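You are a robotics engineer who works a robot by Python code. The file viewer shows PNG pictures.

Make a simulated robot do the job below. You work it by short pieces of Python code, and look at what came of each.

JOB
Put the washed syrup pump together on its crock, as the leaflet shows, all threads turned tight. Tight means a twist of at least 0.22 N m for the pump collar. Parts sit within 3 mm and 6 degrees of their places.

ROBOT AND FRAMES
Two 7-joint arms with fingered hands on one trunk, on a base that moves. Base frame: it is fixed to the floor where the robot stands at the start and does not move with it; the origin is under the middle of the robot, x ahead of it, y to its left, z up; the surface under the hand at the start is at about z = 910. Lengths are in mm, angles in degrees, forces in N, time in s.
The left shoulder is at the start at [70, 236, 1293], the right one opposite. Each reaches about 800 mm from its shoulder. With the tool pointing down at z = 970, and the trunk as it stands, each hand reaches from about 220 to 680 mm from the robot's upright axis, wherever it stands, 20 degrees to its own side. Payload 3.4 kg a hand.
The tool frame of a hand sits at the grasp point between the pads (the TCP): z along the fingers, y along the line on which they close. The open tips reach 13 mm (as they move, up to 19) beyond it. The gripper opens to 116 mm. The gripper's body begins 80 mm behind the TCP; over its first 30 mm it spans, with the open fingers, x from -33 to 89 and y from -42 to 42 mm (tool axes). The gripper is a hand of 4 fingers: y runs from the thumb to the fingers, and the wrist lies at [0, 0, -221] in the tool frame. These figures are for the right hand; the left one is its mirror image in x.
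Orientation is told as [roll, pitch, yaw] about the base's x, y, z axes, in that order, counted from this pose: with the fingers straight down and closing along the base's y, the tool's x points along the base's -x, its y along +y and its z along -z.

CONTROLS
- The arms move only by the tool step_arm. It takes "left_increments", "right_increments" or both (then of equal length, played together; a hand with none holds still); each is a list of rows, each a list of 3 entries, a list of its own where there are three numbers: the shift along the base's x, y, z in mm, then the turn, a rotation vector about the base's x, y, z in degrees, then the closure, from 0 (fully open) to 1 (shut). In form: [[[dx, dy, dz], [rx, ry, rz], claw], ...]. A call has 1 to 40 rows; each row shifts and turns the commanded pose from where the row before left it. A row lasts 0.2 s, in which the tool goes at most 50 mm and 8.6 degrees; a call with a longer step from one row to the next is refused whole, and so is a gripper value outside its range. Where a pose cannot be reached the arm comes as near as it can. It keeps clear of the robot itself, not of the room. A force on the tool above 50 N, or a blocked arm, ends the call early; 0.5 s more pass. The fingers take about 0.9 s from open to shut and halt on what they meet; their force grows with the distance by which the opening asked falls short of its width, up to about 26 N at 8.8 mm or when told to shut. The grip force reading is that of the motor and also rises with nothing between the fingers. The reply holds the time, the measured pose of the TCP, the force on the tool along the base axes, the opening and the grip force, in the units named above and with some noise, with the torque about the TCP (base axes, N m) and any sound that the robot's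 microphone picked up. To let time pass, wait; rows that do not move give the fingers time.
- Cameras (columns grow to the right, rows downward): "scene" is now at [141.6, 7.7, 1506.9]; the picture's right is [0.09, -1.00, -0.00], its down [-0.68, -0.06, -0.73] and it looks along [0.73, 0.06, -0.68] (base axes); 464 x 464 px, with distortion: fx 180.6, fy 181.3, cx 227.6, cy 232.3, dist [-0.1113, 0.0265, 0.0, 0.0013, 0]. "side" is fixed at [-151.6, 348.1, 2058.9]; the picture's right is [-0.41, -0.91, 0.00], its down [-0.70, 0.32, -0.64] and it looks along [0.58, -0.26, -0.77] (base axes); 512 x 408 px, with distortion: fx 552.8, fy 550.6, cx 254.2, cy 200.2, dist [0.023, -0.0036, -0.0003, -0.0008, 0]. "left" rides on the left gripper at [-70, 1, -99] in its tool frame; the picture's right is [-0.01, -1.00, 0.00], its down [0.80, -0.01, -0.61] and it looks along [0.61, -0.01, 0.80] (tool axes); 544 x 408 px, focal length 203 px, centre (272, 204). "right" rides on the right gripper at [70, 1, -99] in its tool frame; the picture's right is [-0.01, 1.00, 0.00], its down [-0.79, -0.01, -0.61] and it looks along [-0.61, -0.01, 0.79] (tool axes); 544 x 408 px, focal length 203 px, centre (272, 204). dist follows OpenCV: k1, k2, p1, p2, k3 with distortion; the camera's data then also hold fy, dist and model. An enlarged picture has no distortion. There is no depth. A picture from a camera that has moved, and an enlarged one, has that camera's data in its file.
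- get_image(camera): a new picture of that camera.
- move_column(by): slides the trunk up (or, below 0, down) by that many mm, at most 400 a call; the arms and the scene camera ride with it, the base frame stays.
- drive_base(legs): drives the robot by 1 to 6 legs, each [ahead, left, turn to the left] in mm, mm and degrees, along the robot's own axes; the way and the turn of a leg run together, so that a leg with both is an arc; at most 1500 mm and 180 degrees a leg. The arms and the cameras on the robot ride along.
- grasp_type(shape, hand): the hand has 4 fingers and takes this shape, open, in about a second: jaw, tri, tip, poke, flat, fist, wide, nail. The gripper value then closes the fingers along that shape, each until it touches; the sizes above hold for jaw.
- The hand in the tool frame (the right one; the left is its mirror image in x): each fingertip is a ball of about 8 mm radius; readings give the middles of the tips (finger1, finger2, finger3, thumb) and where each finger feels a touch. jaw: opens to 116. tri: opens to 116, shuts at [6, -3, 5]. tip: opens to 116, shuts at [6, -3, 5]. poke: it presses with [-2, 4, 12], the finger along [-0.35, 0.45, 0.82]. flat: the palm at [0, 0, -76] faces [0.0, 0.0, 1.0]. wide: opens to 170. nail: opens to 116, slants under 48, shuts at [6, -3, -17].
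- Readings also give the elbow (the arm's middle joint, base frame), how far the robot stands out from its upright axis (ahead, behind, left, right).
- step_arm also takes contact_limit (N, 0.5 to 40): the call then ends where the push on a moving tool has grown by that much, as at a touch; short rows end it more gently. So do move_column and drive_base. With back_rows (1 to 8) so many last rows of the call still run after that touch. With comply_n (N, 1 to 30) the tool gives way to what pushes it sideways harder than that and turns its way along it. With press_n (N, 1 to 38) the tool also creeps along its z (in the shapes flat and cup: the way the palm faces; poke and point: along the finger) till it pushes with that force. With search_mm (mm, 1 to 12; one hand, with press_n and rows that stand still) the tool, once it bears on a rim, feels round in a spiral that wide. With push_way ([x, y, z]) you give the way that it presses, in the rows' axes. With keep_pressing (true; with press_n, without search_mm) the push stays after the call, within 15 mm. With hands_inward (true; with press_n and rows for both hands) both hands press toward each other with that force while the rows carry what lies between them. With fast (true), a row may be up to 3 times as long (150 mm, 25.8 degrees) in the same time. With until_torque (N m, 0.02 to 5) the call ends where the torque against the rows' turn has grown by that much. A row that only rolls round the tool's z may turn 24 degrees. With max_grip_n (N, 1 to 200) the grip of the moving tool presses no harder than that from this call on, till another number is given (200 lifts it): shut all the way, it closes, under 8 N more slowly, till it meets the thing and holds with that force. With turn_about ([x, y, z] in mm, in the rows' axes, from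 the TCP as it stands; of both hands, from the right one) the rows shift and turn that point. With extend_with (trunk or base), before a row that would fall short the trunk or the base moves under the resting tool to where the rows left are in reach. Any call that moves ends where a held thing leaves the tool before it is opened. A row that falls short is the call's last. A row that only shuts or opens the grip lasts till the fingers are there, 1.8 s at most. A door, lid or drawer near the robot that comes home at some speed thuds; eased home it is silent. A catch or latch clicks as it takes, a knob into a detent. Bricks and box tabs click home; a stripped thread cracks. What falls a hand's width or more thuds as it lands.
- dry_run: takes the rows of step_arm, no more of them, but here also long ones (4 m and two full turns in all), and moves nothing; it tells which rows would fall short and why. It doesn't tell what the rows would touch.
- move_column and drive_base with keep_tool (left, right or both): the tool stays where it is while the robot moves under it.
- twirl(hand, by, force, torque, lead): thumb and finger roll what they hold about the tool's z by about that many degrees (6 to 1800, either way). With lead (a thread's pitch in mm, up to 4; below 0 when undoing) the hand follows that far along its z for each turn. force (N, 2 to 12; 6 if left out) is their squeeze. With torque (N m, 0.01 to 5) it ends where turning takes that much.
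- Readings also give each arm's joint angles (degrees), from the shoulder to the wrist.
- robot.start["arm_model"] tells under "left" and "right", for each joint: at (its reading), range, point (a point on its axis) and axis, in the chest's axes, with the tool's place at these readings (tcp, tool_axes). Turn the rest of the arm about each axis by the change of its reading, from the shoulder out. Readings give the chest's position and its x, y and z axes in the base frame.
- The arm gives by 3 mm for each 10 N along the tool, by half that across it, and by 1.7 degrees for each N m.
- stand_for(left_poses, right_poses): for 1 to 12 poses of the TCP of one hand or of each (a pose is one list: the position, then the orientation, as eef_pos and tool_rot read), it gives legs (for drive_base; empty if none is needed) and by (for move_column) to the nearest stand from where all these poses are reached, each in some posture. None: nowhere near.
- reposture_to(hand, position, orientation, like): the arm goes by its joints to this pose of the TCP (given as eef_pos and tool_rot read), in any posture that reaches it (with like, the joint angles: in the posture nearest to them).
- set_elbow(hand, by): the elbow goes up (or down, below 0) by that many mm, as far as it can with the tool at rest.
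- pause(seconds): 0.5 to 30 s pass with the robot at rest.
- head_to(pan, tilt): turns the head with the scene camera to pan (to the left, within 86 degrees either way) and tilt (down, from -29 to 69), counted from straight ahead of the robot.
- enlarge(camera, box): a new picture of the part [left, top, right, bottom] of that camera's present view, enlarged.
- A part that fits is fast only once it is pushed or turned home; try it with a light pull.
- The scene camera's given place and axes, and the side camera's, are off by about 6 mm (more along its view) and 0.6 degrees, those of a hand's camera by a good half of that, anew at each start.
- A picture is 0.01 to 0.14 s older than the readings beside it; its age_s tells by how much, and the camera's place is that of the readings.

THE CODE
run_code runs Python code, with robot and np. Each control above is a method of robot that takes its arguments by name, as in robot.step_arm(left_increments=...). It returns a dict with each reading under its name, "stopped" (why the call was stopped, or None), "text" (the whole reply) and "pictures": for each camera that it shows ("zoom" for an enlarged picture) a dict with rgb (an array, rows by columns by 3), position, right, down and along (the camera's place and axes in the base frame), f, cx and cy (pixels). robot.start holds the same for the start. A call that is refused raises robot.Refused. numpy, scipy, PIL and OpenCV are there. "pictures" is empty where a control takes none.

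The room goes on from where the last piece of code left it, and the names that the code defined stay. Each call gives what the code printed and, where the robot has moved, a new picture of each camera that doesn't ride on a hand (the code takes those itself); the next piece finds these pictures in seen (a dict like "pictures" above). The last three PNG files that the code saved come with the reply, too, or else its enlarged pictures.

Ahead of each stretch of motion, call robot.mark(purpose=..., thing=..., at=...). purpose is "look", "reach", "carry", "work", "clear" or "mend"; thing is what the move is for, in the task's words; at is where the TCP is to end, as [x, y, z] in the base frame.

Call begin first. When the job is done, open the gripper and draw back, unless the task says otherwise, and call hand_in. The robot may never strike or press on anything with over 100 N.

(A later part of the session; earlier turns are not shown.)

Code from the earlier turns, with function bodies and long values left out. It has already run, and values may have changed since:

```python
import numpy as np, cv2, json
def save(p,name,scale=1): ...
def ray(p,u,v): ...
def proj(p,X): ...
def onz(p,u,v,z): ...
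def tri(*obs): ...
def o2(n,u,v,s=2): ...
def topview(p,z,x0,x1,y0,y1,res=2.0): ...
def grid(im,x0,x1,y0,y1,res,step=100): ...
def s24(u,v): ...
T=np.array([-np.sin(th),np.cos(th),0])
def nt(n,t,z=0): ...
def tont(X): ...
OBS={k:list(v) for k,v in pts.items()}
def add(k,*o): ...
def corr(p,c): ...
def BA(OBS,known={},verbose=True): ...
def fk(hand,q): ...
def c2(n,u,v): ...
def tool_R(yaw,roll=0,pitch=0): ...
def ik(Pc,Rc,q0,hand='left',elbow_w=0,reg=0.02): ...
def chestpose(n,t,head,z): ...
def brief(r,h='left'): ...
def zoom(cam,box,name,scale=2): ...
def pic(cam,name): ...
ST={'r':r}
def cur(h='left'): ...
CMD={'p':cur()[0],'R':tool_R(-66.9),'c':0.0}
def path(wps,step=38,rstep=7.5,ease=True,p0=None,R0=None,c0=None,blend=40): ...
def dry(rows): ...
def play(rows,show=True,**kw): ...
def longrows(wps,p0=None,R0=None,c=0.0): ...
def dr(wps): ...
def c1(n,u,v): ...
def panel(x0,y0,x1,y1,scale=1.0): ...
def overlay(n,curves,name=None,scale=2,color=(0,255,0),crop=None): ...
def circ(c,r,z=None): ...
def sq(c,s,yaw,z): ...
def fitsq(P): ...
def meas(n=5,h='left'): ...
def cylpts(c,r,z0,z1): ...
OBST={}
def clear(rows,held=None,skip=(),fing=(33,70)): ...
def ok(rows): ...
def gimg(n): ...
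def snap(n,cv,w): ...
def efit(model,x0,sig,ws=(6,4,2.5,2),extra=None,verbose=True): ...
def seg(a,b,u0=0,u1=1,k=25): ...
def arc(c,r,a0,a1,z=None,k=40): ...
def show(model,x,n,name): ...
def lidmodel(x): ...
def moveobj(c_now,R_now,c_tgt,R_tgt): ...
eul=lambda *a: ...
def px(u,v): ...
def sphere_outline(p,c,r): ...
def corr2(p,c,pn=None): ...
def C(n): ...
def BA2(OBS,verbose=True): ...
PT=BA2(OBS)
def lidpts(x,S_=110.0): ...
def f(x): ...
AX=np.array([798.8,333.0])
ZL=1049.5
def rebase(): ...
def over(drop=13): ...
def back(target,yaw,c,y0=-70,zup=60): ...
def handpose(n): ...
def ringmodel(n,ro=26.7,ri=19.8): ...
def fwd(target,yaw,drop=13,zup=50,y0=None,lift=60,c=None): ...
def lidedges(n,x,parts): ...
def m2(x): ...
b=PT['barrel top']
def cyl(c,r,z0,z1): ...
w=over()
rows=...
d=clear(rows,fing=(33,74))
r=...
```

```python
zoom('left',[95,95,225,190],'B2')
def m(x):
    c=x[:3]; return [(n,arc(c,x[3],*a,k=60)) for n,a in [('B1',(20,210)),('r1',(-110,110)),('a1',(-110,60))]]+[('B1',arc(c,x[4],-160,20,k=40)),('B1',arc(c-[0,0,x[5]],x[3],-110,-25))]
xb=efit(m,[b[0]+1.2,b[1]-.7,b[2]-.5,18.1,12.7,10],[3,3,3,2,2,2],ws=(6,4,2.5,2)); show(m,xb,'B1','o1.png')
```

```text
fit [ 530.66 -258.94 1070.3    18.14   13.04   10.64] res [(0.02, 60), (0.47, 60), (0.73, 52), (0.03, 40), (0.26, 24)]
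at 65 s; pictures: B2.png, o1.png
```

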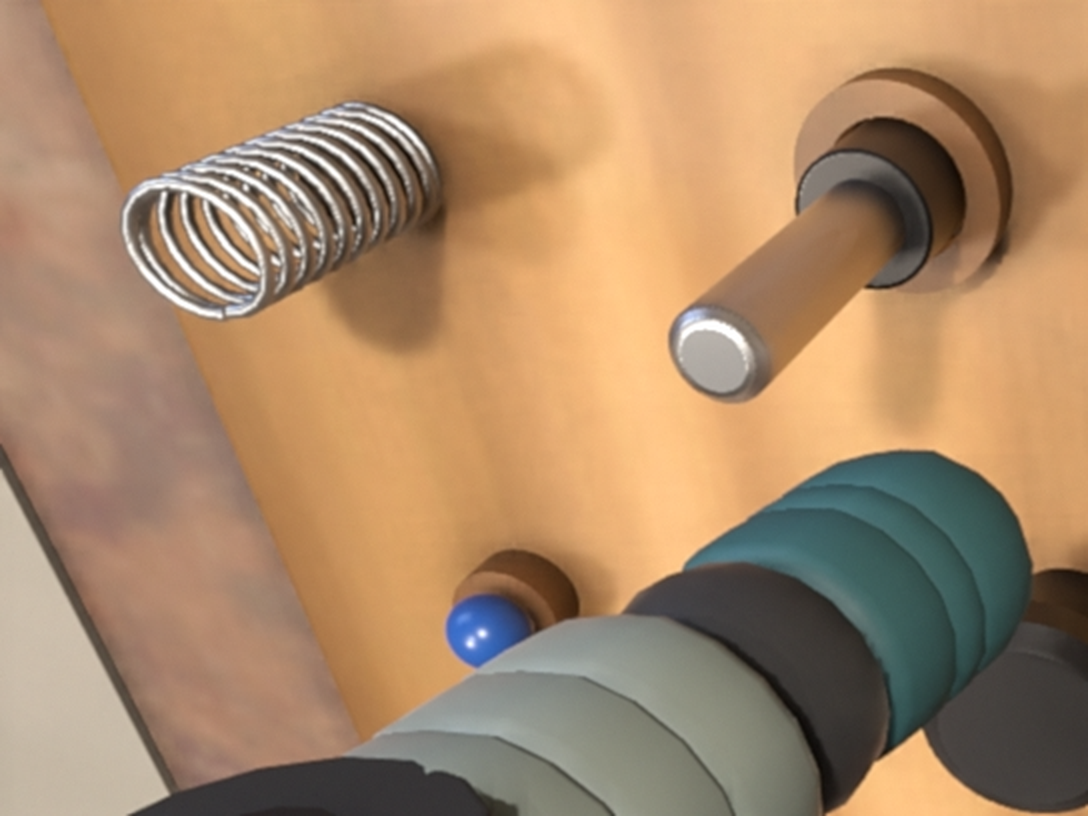

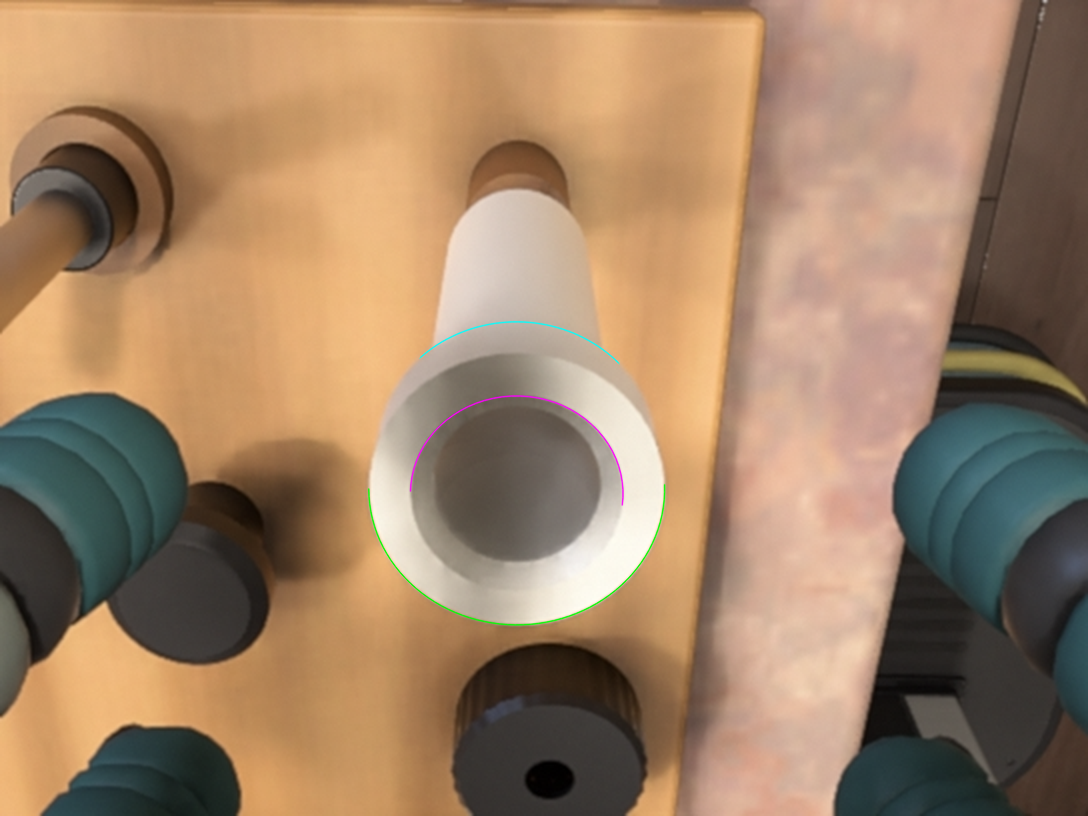

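```python
add('stem top',('B2',714,355)); add('spring top',('B2',197,249)); add('collar',('B1',549,779)); add('barrel top',('B1',517,488))
ph,Rh=handpose('B1'); print(ph,cur()[0])
CMD['p']=(ph+cur()[0])/2; CMD['R']=cur()[1]
r=play(path([([xb[0],xb[1],1085],tool_R(-66.7),0.58),([xb[0],xb[1],1067.5],tool_R(-66.7),0.68)],step=16,blend=5)); print(r['left_fingertips'],r.get('left_touch'))
zoom('left',[190,125,360,255],'B3')
```

```text
[ 528.7179855  -259.43503539 1112.25657311] [ 528.  -259.9 1111.5]
t 66.9 stopped None pos [532.7, -259.3, 1069.6] nt [ 386.7 -448.9 1069.6] rot [0.1, 0.2, -66.9] F [-0.3, 0.3, -0.7] M [0.01, -0.02, -0.04] gap 34.7 grip 0.0 q [72.9, 54.5, -79.2, 88.1, 80.3, -86.6, 122.8]
["left joints allow a turn about the tool's z of: [290.0, -50.0]"]
[[-19.6, 24.4, 3.5], [18.7, 23.3, 4.0], [19.1, -24.0, 4.0], [-19.6, -25.7, 3.5]] None
at 67 s; pictures: scene, side, B3.png
```

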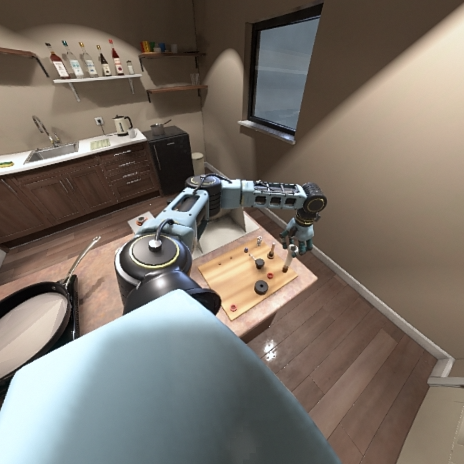

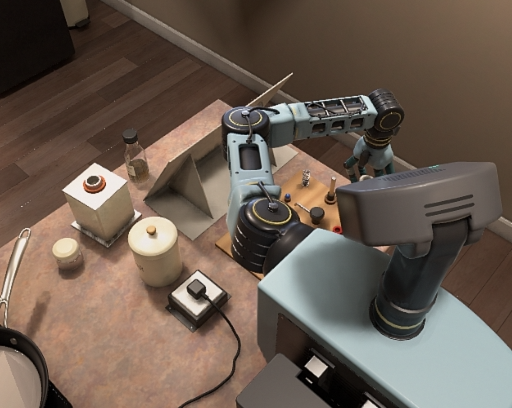

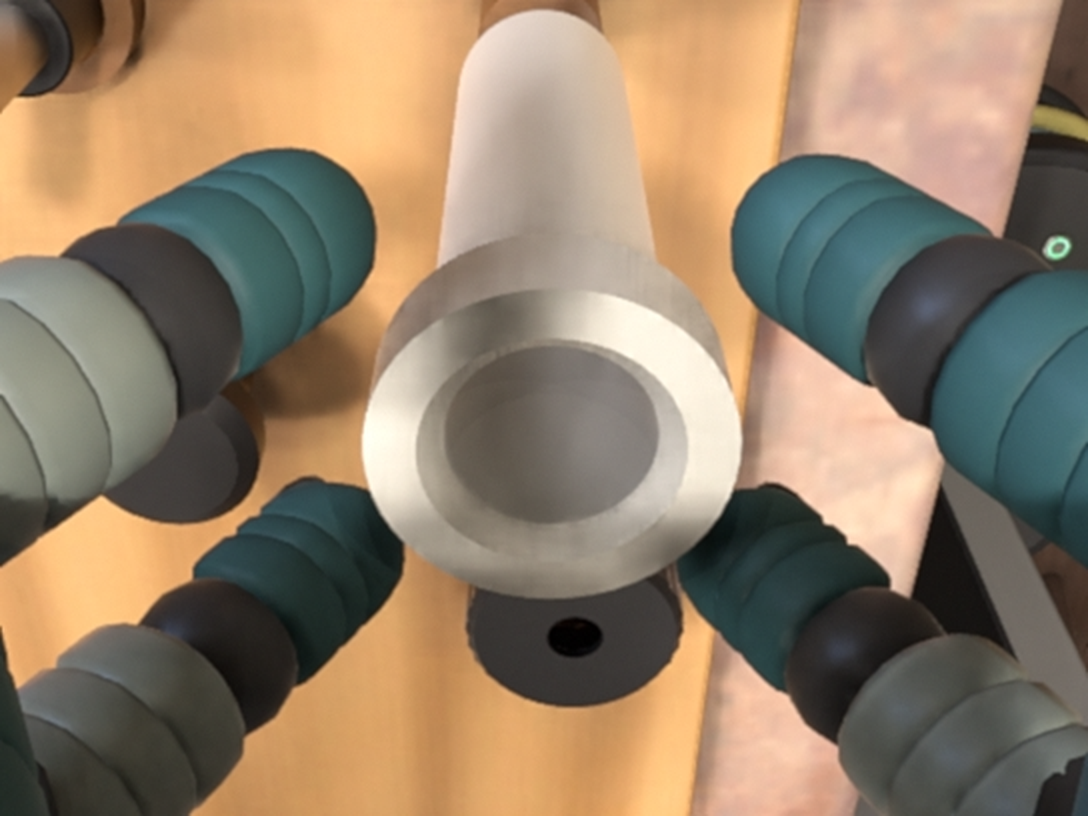

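```python
def toolcurves(n):
    ph,Rh=handpose(n)
    def mk(x):
        R=Rh@eul(x[3],x[4],0); c=ph+Rh@np.array(x[:3])
        def a(r,a0,a1,dz=0,k=25):
            t=np.radians(np.linspace(a0,a1,k)); return (n,c+np.stack([r*np.cos(t),r*np.sin(t),0*t+dz],1)@R.T)
        return a,c,R
    return mk
def barrelmodel(n,full=False):
    mk=toolcurves(n)
    def m(x):
        a,c,R=mk(x); o=[a(18.14,-100,100,k=50),a(13.04,100,260,k=40),a(18.14,150,210,10.6),a(18.14,150,210,0),a(x[5],130,230,x[6])]
        # body silhouettes
        cam=C(n)['position']; ax=R[:,2]; v=c-cam; v-=ax*(v@ax); D=np.linalg.norm(v); v/=D; s=np.cross(ax,v); al=np.arcsin(x[5]/D)
        for sg in (1,-1):
            off=x[5]*(sg*s*np.cos(al)-v*np.sin(al)); o.append((n,seg(c+off+ax*40,c+off+ax*85)))
        return o
    return m
m=barrelmodel('B3'); xh=efit(m,[0,-2,-0.7,0,0,12.7,97],[3,3,3,3,3,.3,3],ws=(12,8,4,2)); show(m,xh,'B3','o1.png')
Rh=cur()[1]; d=Rh@np.array([xh[0],xh[1],0])+[0,0,-(xh[2]+5.3-3.2)]; print(d)
if np.abs(d).max()<5:
    r=play([[[float(v) for v in d],[0,0,0],0.72],[[0,0,0],[0,0,0],0.74]])
    r=play([[[0,0,0],[0,0,0],1.0]],max_grip_n=9); print(r['left_fingertips'],r.get('left_touch'))
    zoom('left',[190,115,360,245],'B4')
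    m=barrelmodel('B4'); xh2=efit(m,[0,0,-2,0,0,xh[5],xh[6]],[3,3,3,3,3,.01,.01],ws=(12,8,4,2)); show(m,xh2,'B4','B4.png')
```

```text
fit [ 0.32 -1.44 -1.93  0.   -0.22 13.03 96.2 ] res [(0.18, 49), (0.17, 37), (0.57, 13), (0.13, 24), (0.02, 25), (0.03, 25), (0.22, 25)]
[-1.4481408  -0.27307732 -0.17419922]
t 67.7 stopped None pos [530.3, -259.4, 1068.5] nt [ 384.4 -448.  1068.5] rot [0.1, 0.1, -66.9] F [-0.1, -0.2, 0.5] M [0.03, -0.01, -0.01] gap 31.2 grip 0.0 q [72.8, 54.3, -79.2, 88.3, 80.2, -86.5, 123.2]
["left joints allow a turn about the tool's z of: [290.0, -50.0]"]
t 69.2 stopped None pos [530.4, -259.2, 1068.6] nt [ 384.6 -447.9 1068.6] rot [0.1, 0.1, -66.9] F [-0.5, 0.3, 0.0] M [0.03, 0.01, -0.01] gap 14.3 grip 9.3 q [72.8, 54.4, -79.2, 88.4, 80.2, -86.6, 123.2]
["left joints allow a turn about the tool's z of: [290.0, -50.0]"]
[[-19.0, 15.7, 3.8], [18.8, 15.6, 3.9], [19.0, -13.2, 3.4], [-19.0, -11.2, 3.7]] [[-14.8, 11.2, 4.2], [14.8, 10.8, 4.0], [14.7, -8.7, 3.8], [-15.5, -8.3, 3.4]]
fit [-0.4   0.61 -3.63  0.26 -0.35 13.02 96.2 ] res [(0.04, 50), (0.23, 37), (0.49, 16), (0.24, 23), (0.02, 25), (0.24, 13), (0.26, 16)]
at 69 s; pictures: scene, side, o1.png, B4.png
```

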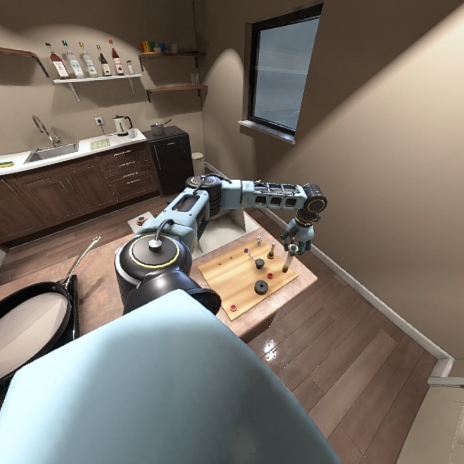

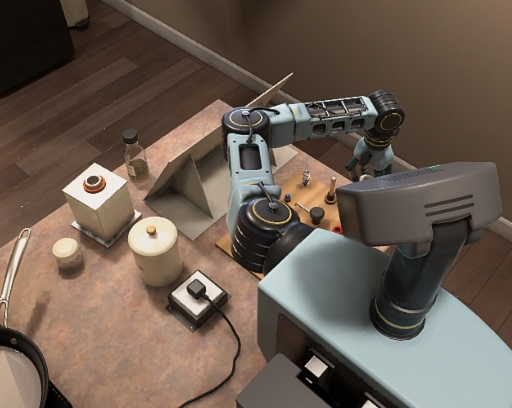

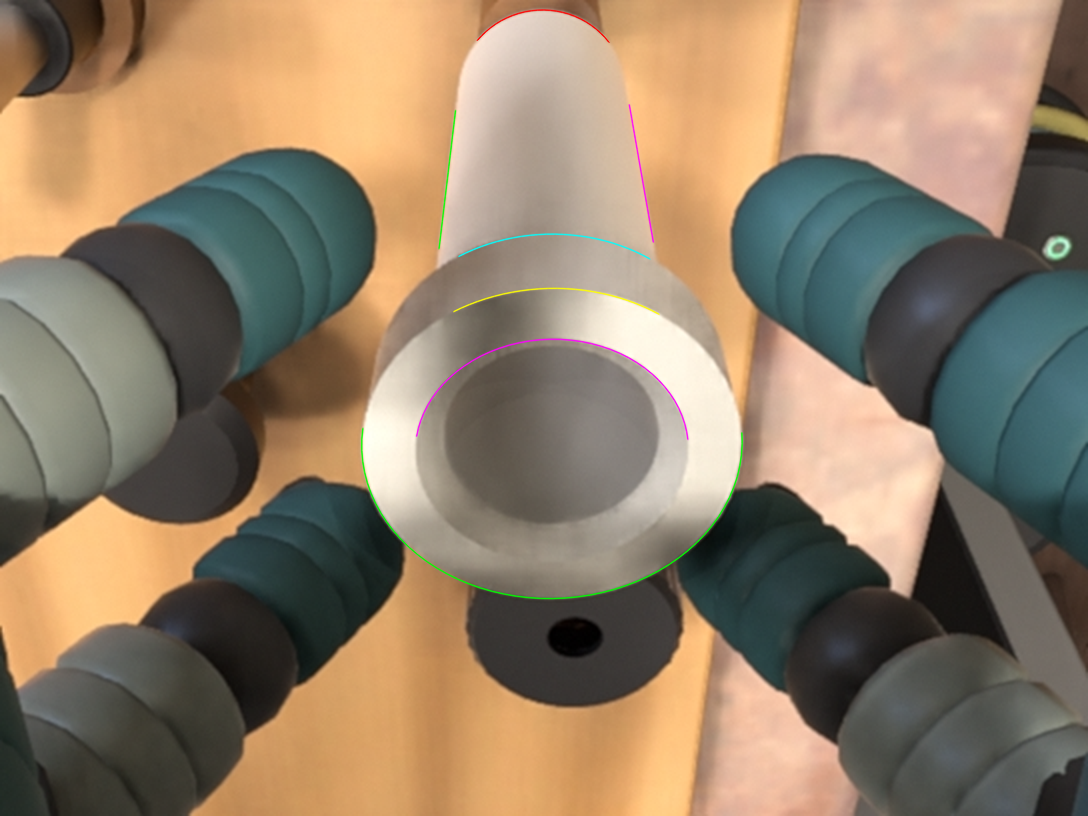

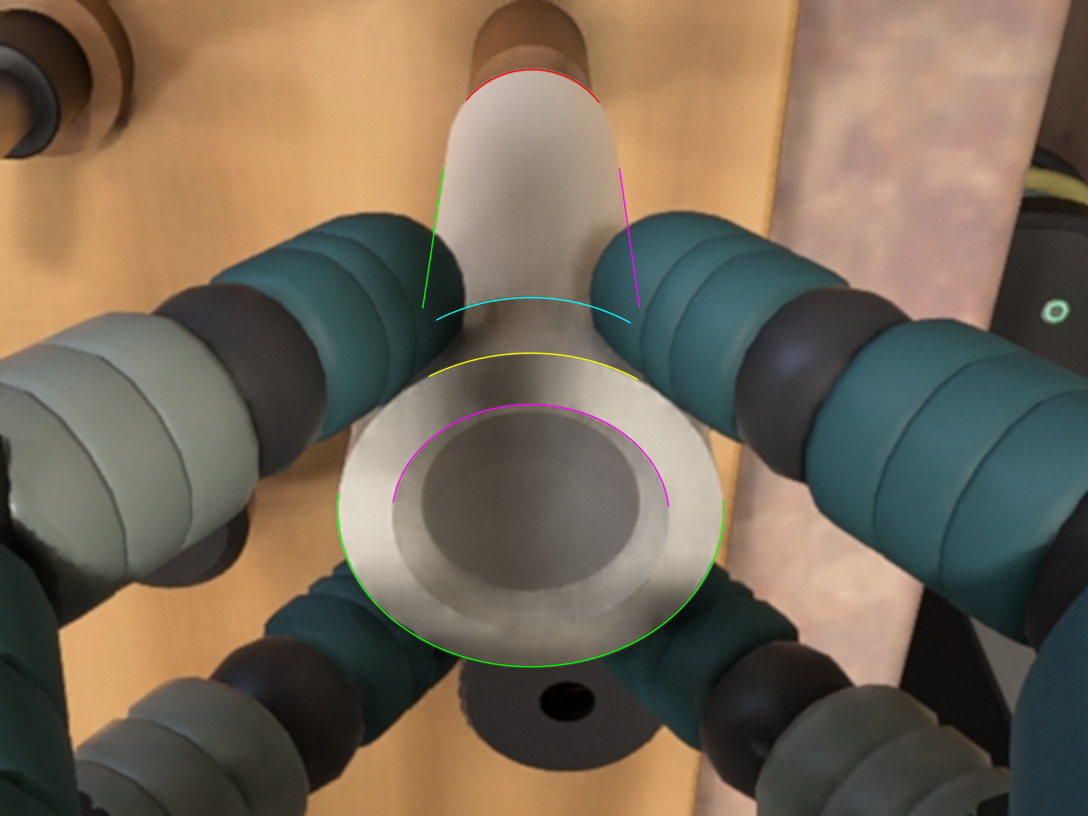

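```python
OBST.pop('barrel',None); rebase(); p0=CMD['p'].copy()
robot.mark(purpose='carry',thing='barrel',at=[float(AX[0]),float(AX[1]),1078.])
up=[[[0,0,5],[0,0,0],1.0],[[0,0,12],[0,0,0],1.0],[[0,0,16],[0,0,0],1.0]]
rows=up+path([(p0+[0,0,75],None),(nt(470,-290,1235),tool_R(-68)),(nt(640,-74,1250),tool_R(-69)),(nt(720,-48,1250),tool_R(-70)),([AX[0]+.5,AX[1]+.3,1246],tool_R(-70)),([AX[0]+.5,AX[1]+.3,1228],tool_R(-70))],p0=p0+[0,0,33],step=30,blend=28)
d=clear(rows,held=(13,0,148),fing=(33,55),skip=('crock',))
if ok(rows) and d>12:
    r=play(rows); print(r['left_fingertips'],r.get('left_touch'))
    zoom('left',[215,95,335,250],'B5'); zoom('scene',[110,170,175,235],'s14'); zoom('side',[45,110,140,215],'s15')
```

```text
clearance {'leaflet': (44, 22), 'canister': (47, 22), 'piston': (58, 6), 'head': (68, 6)}
31 every row is in reach
t 76.8 stopped None pos [801.3, 335.0, 1225.6] nt [ 868.5   -9.3 1225.6] rot [-0.1, -0.1, -70.3] F [0.2, -0.5, 0.4] M [0.0, 0.03, -0.01] gap 13.4 grip 9.2 q [72.2, 116.3, -69.2, 48.4, 92.9, -98.6, 20.3]
["left joints allow a turn about the tool's z of: [190.0, -150.0]"]
[[-18.1, 14.3, 3.1], [18.1, 13.1, 4.6], [19.0, -13.2, 3.4], [-19.4, -12.4, 4.2]] [[-15.0, 11.2, 4.4], [15.4, 12.0, 4.0], [15.0, -8.9, 4.2], [-15.5, -8.6, 4.3]]
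at 77 s; pictures: scene, side, B5.png, s14.png, s15.png
```

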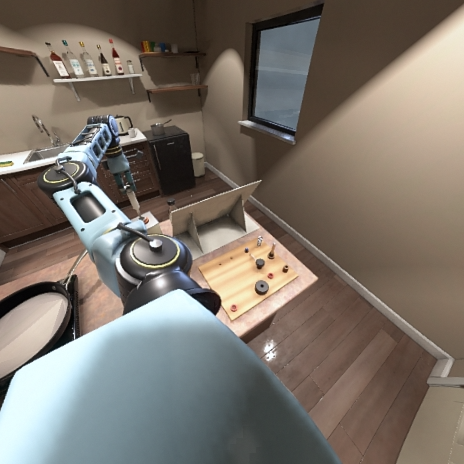

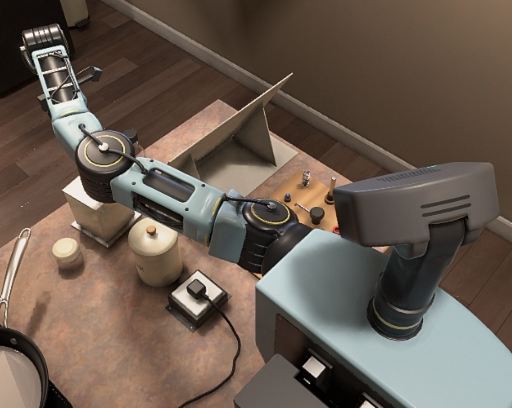

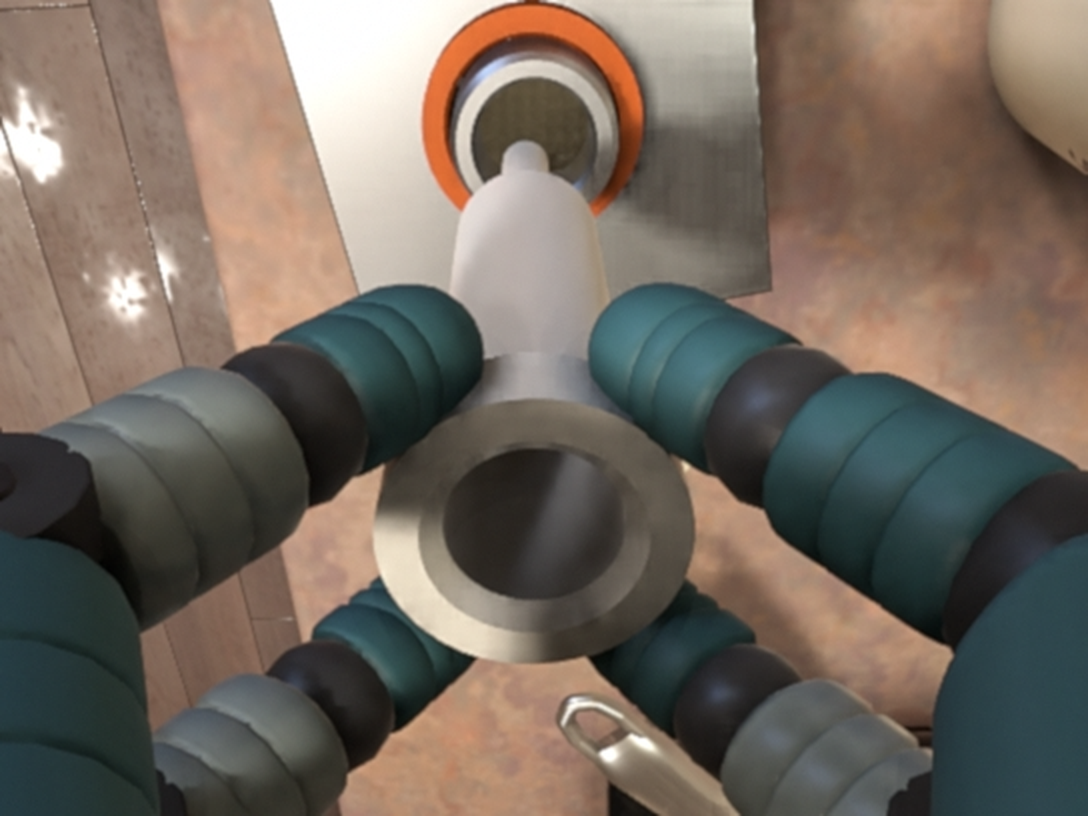

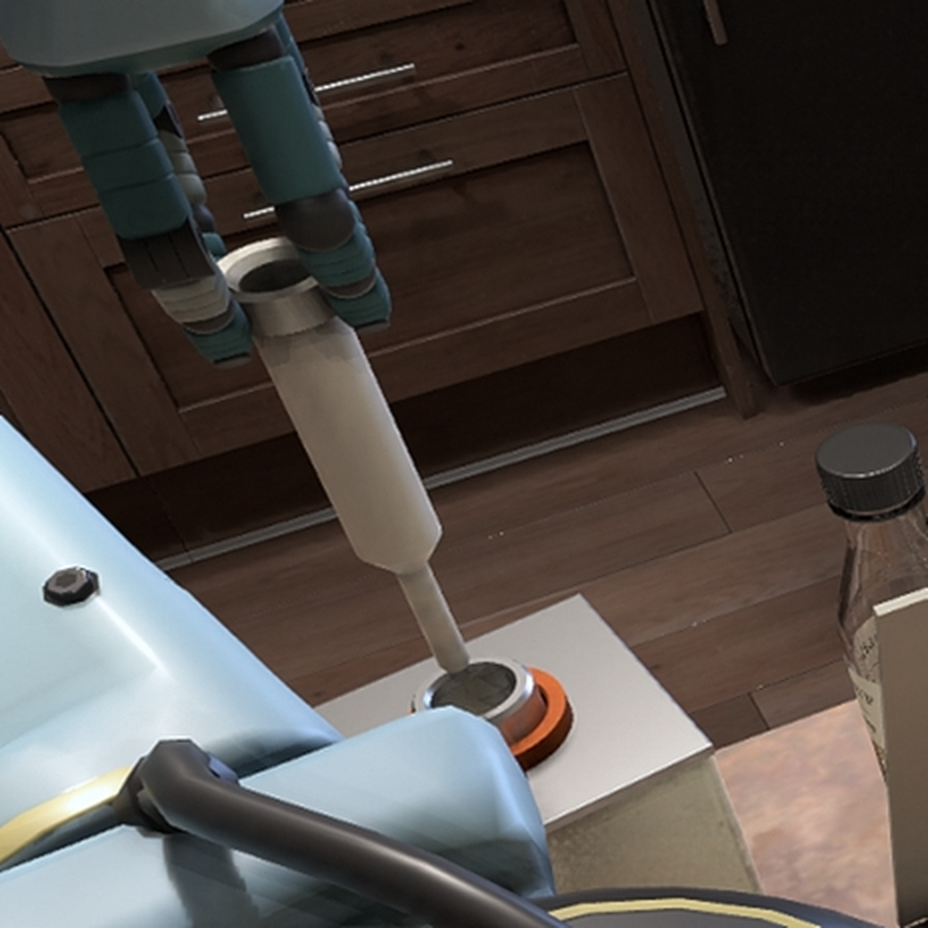

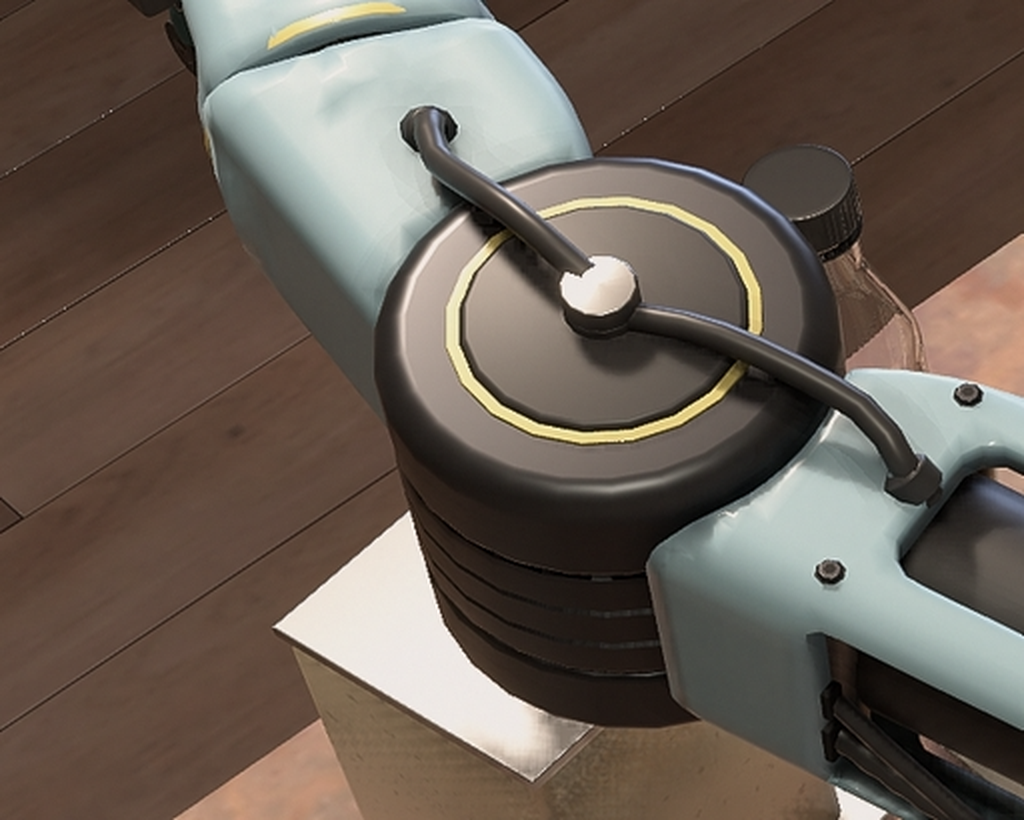

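```python
def sil(n,c,ax,r,z0,z1,k=20):
    cam=C(n)['position']; v=c-cam; v=v-ax*(v@ax); D=np.linalg.norm(v); v/=D; s=np.cross(ax,v); al=np.arcsin(min(r/D,.99)); o=[]
    for sg in (1,-1):
        off=r*(sg*s*np.cos(al)-v*np.sin(al)); o.append((n,seg(c+off+ax*z0,c+off+ax*z1,k=k)))
    return o
mk=toolcurves('B5')
def m(x):
    a,c,R=mk(x)
    return [a(18.14,-100,100,k=50),a(18.14,150,210,0),a(13.0,130,230,96.2)]+sil('B5',c,R[:,2],13,55,88)
xh=efit(m,[-0.4,0.6,-3.6,0,0],[3,3,3,3,3],ws=(8,4,2))
a,c,R=mk(xh); print('top',c.round(1),'cone',(c+R[:,2]*100).round(1),'axis',R[:,2].round(4))
def m2(x):
    c=x[:3]+[0,0,20]
    return [('B5',arc(c,14.84,-200,60)),('B5',arc(c,18.06,-200,60)),('B5',arc(x[:3]+[0,0,7.4],26.7,-190,50))]+lidedges('B5',x,[('F',.35,.75),('N',.35,.95),('L',.9,.98)])
y=efit(m2,[AX[0],AX[1],ZL+1,31.3],[3,3,2,1],ws=(8,4,3,2))
overlay('B5',[q for _,q in m(xh)+m2(y)],'o1.png')
def m3(x):
    c1=np.array([c[0]+x[0]*T[0],c[1]+x[0]*T[1],c[2]]); ax=R[:,2]+T*x[1]/100; ax/=np.linalg.norm(ax)
    return sil('s14',c1,ax,13,35,88)+sil('s14',c1,ax,4.5,108,140)
z3=efit(m3,[0,0],[3,3],ws=(6,3,2))
def m4(x):
    c=np.array([y[0],y[1],y[2]])+T*x[0]+[0,0,x[1]]
    return [('s14',arc(c+[0,0,20],14.84,-130,90)),('s14',arc(c+[0,0,7.4],26.7,-140,-30))]+lidedges('s14',np.array([*c,31.3]),[('R',.05,.95),('F',.02,.3)])
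z4=efit(m4,[0,0],[3,3],ws=(6,3,2))
overlay('s14',[q for _,q in m3(z3)+m4(z4)],'o2.png')
cone=c+R[:,2]*100; print('offset nt by hand cam',tont(y[:2]-cone[:2]).round(2),'t by head cam',(tont(y[:2]-cone[:2])[1]+z4[0]-z3[0]-z3[1]).round(2),'top offset',tont(y[:2]-c[:2]).round(2))
```

```text
fit [-0.59  0.45 -3.55 -0.51  0.39] res [(0.24, 49), (0.26, 24), (0.18, 23), (0.12, 14), (0.22, 16)]
top [ 801.2  333.  1231. ] cone [ 801.7  333.8 1131. ] axis [ 0.0052  0.0077 -1.    ]
fit [ 800.04  333.78 1050.13   30.8 ] res [(0.3, 39), (0.29, 32), (0.56, 30), (0.69, 15), (0.21, 10), (0.13, 14)]
fit [1.33 0.86] res [(0.31, 20), (0.22, 20), (0.4, 1), (0.08, 18)]
fit [ 0.64 -1.3 ] res [(0.21, 35), (0.73, 38), (0.44, 15), (0.24, 15)]
offset nt by hand cam [-1.5   0.64] t by head cam -0.91 top offset [-0.72  1.14]
at 77 s; pictures: o1.png, o2.png
```

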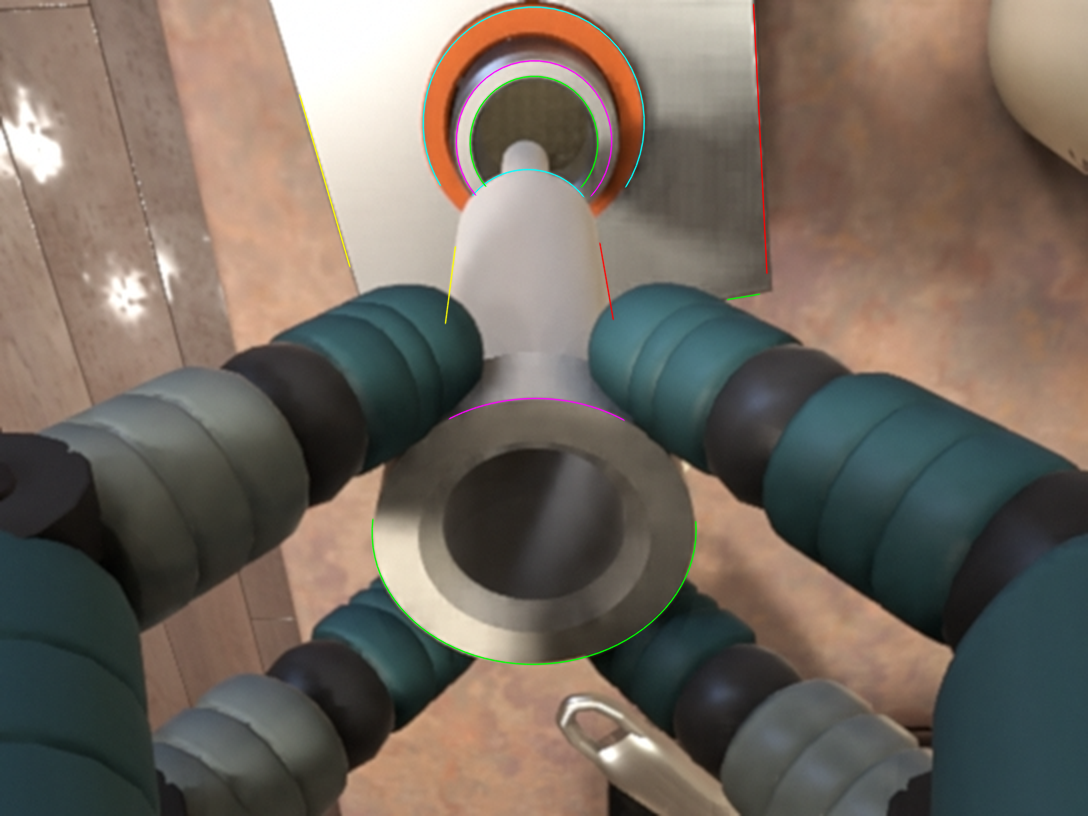

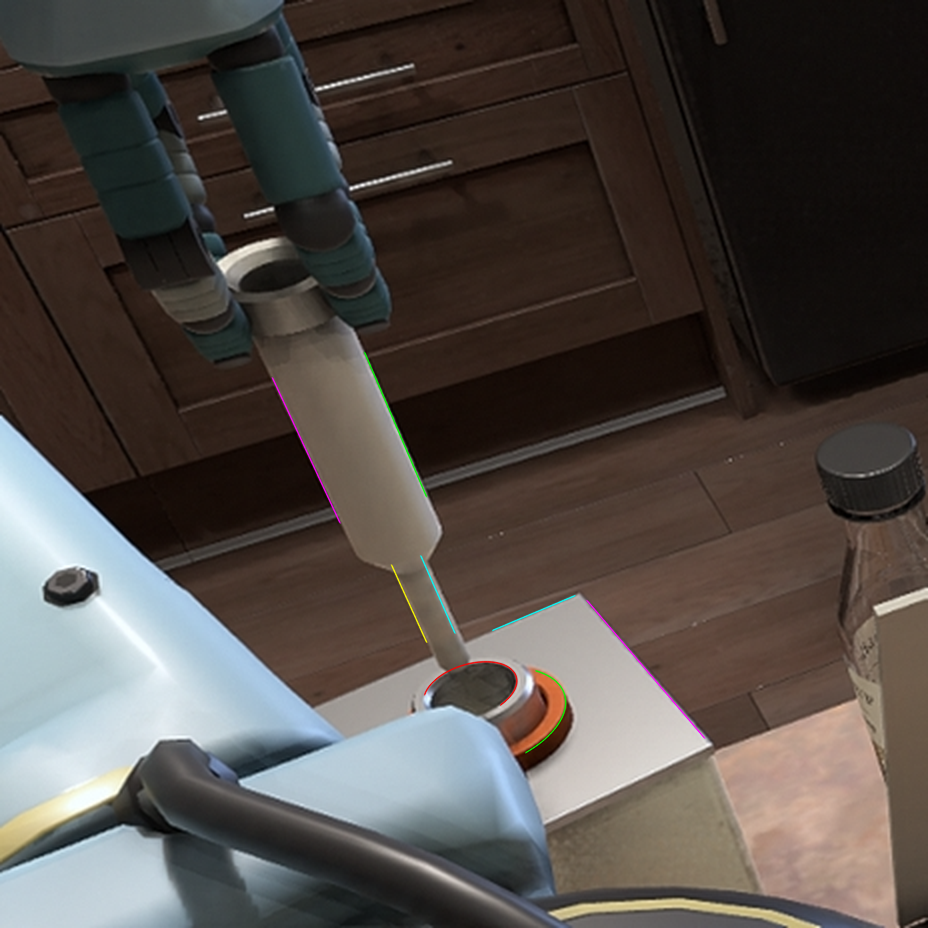

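```python
dd=nt(-1.3,0.0)
r=play([[[float(dd[0]),float(dd[1]),-8],[0,0,0],1.0],[[0,0,-18],[0,0,0],1.0],[[0,0,-16],[0,0,0],1.0],[[0,0,-8],[0,0,0],1.0]])
e=np.array([800.0,334.3])-cur()[0][:2]; print(e); e=np.clip(e,-1.5,1.5)
rows=[[[float(e[0]),float(e[1]),-4],[0,0,0],1.0]]+[[[0,0,-5],[0,0,0],1.0]]*19+[[[0,0,-2],[0,0,0],1.0]]
r=play(rows,contact_limit=6); print(r['left_fingertips'],r.get('left_touch'))
zoom('left',[190,125,360,255],'B6'); zoom('scene',[120,195,165,240],'s16')
```

```text
t 78.3 stopped None pos [798.0, 335.3, 1175.8] nt [ 865.5   -7.7 1175.8] rot [-0.1, -0.1, -70.3] F [-0.6, -0.8, -0.9] M [0.04, -0.04, 0.01] gap 12.4 grip 9.4 q [78.6, 117.7, -81.7, 52.6, 95.4, -91.8, 21.9]
["left joints allow a turn about the tool's z of: [190.0, -150.0]"]
[ 2. -1.]
t 83.3 stopped stopped in row 21 (left hand): the force on the tool changed by as much as was asked; the commanded pose now lies on the row's line, as far along as the tool got pos [799.6, 332.9, 1078.4] nt [ 866.1  -10.5 1078.4] rot [-0.1, -0.1, -70.3] F [0.0, 1.1, 1.9] M [0.03, 0.01, -0.01] gap 12.8 grip 8.6 q [88.3, 114.9, -104.5, 50.4, 101.0, -78.1, 20.9]
["left joints allow a turn about the tool's z of: [190.0, -150.0]", "stopped in row 21 (left hand): the force on the tool changed by as much as was asked; the commanded pose now lies on the row's line, as far along as the tool got"]
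[[-18.0, 13.3, 3.6], [18.1, 13.1, 4.6], [19.0, -13.2, 3.4], [-18.9, -11.9, 4.2]] [[-14.8, 10.6, 4.3], [15.0, 11.0, 5.2], [14.8, -9.6, 4.2], [-15.0, -9.3, 4.3]]
at 83 s; pictures: scene, side, B6.png, s16.png
```

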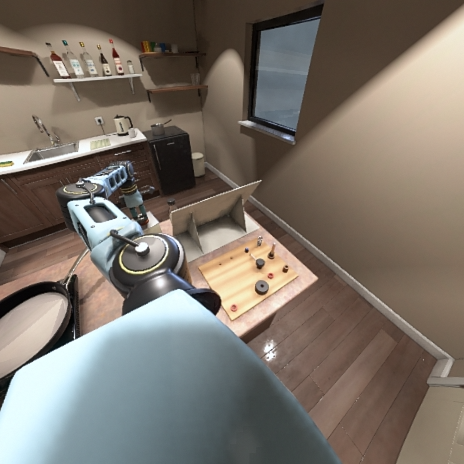

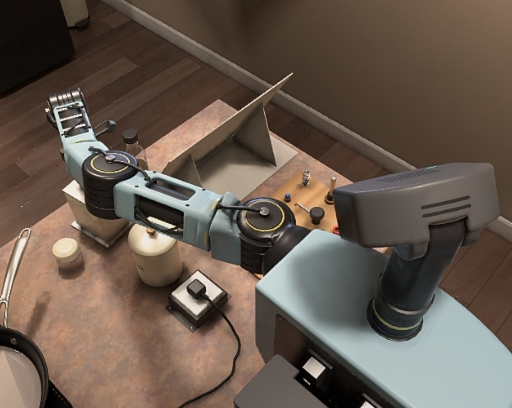

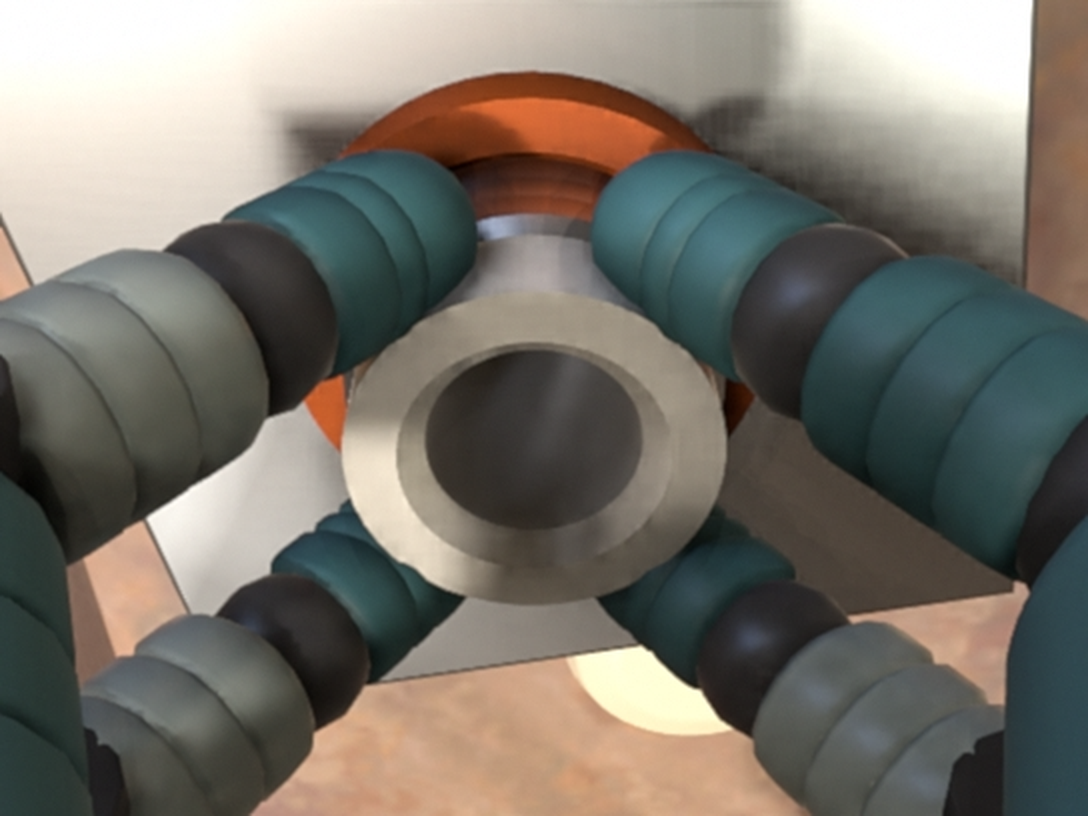

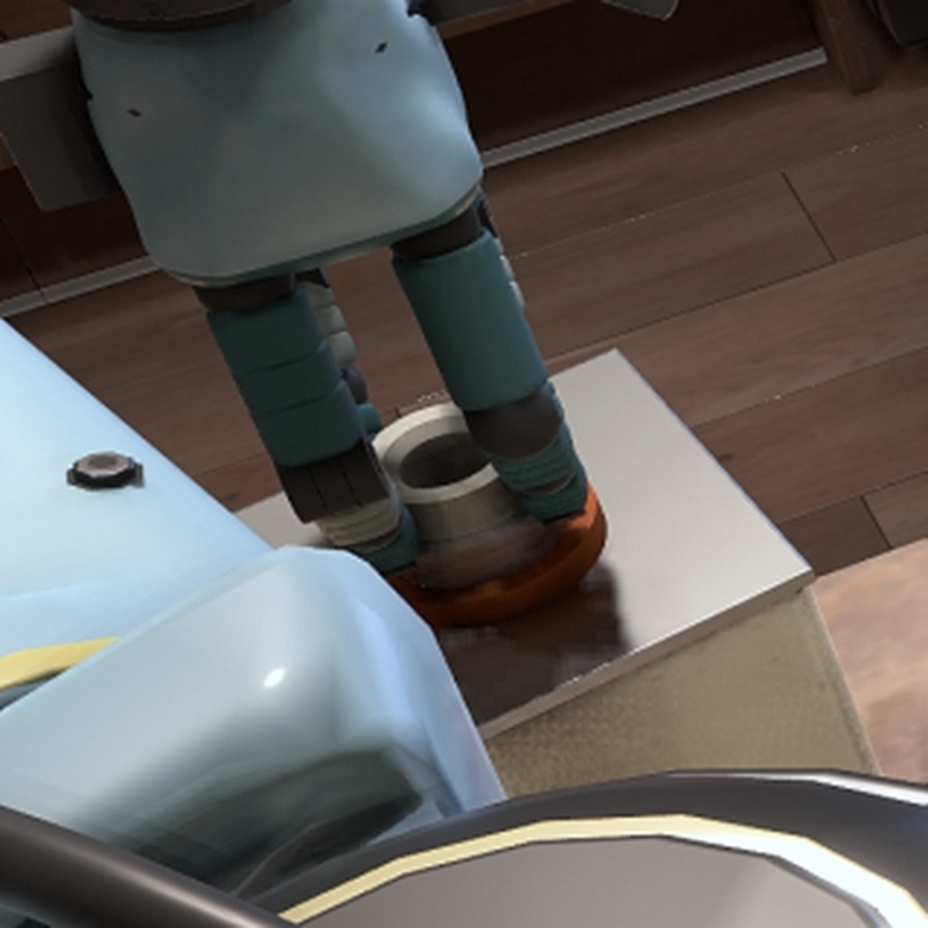

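```python
robot.mark(purpose='clear',thing='barrel',at=[float(AX[0]),float(AX[1]),1125.])
r=play([[[0,0,0],[0,0,0],0.72],[[0,0,0],[0,0,0],0.62],[[0,0,6],[0,0,0],0.58],[[0,0,18],[0,0,0],0.5],[[0,0,18],[0,0,0],0.4],[[0,0,8],[0,0,0],0.3]])
PT=BA2(OBS,verbose=False); bl=PT['ball']; print(bl,PT['spring top'],PT['stem top'],PT['collar'])
robot.mark(purpose='reach',thing='ball',at=[float(bl[0]),float(bl[1]),942.])
r=robot.grasp_type(shape='tip',hand='left'); ST['r']=r; CMD['c']=0.0; brief(r); print(r['left_fingertips'])
zoom('left',[205,95,345,200],'B7'); zoom('scene',[120,195,165,240],'s17')
def m(x):
    c=x[:3]; return [('B7',arc(c,18.14,20,210)),('B7',arc(c,13.04,-160,20)),('B7',arc(c-[0,0,10.6],18.14,-110,-25))]
y=efit(m,[AX[0]+.7,AX[1]+.3,1081.5],[3,3,3],ws=(8,4,2)); show(m,y,'B7','B7.png')
```

```text
t 86.0 stopped None pos [797.6, 333.7, 1129.1] nt [ 864.5   -9.  1129.1] rot [-0.1, -0.1, -70.3] F [-0.3, -0.6, 0.4] M [0.0, 0.0, 0.03] gap 81.0 grip 0.1 q [82.9, 117.2, -92.4, 53.2, 98.0, -84.9, 22.2]
["left joints allow a turn about the tool's z of: [190.0, -150.0]"]
cost 63.6 382 {'side': [5.21, 0.38, 2.0, -0.09, -0.07, -0.07], 'scene': [-4.38, 1.62, -8.64, -0.12, -0.21, 0.23], 'left': [-1.24, 1.16, -1.91, 0.2, 0.22, -0.24], 'right': [0.14, 3.47, 4.13, 0.07, 0.02, 0.06]}
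[ 661.53515185 -121.12743537  937.11151883] [ 691.52149201 -189.89696306  970.15756886] [ 613.60581026 -223.58740507 1010.20013899] [ 466.01760851 -135.34170673  947.92816816]
t 86.8 stopped None pos [797.8, 333.5, 1129.1] nt [ 864.7   -9.3 1129.1] rot [-0.1, -0.1, -70.3] F [0.3, 0.5, -0.3] M [-0.01, -0.02, 0.03] gap 114.9 grip 0.0 q [82.9, 117.2, -92.4, 53.2, 98.0, -84.9, 22.2]
[[-18.9, 65.8, 5.0], [18.7, 64.9, 5.3], [18.4, -65.4, 5.3], [-19.4, -65.4, 4.2]]
fit [ 799.18  334.37 1081.62] res [(0.02, 40), (0.01, 37), (0.26, 40)]
at 87 s; pictures: scene, side, s17.png, B7.png
```

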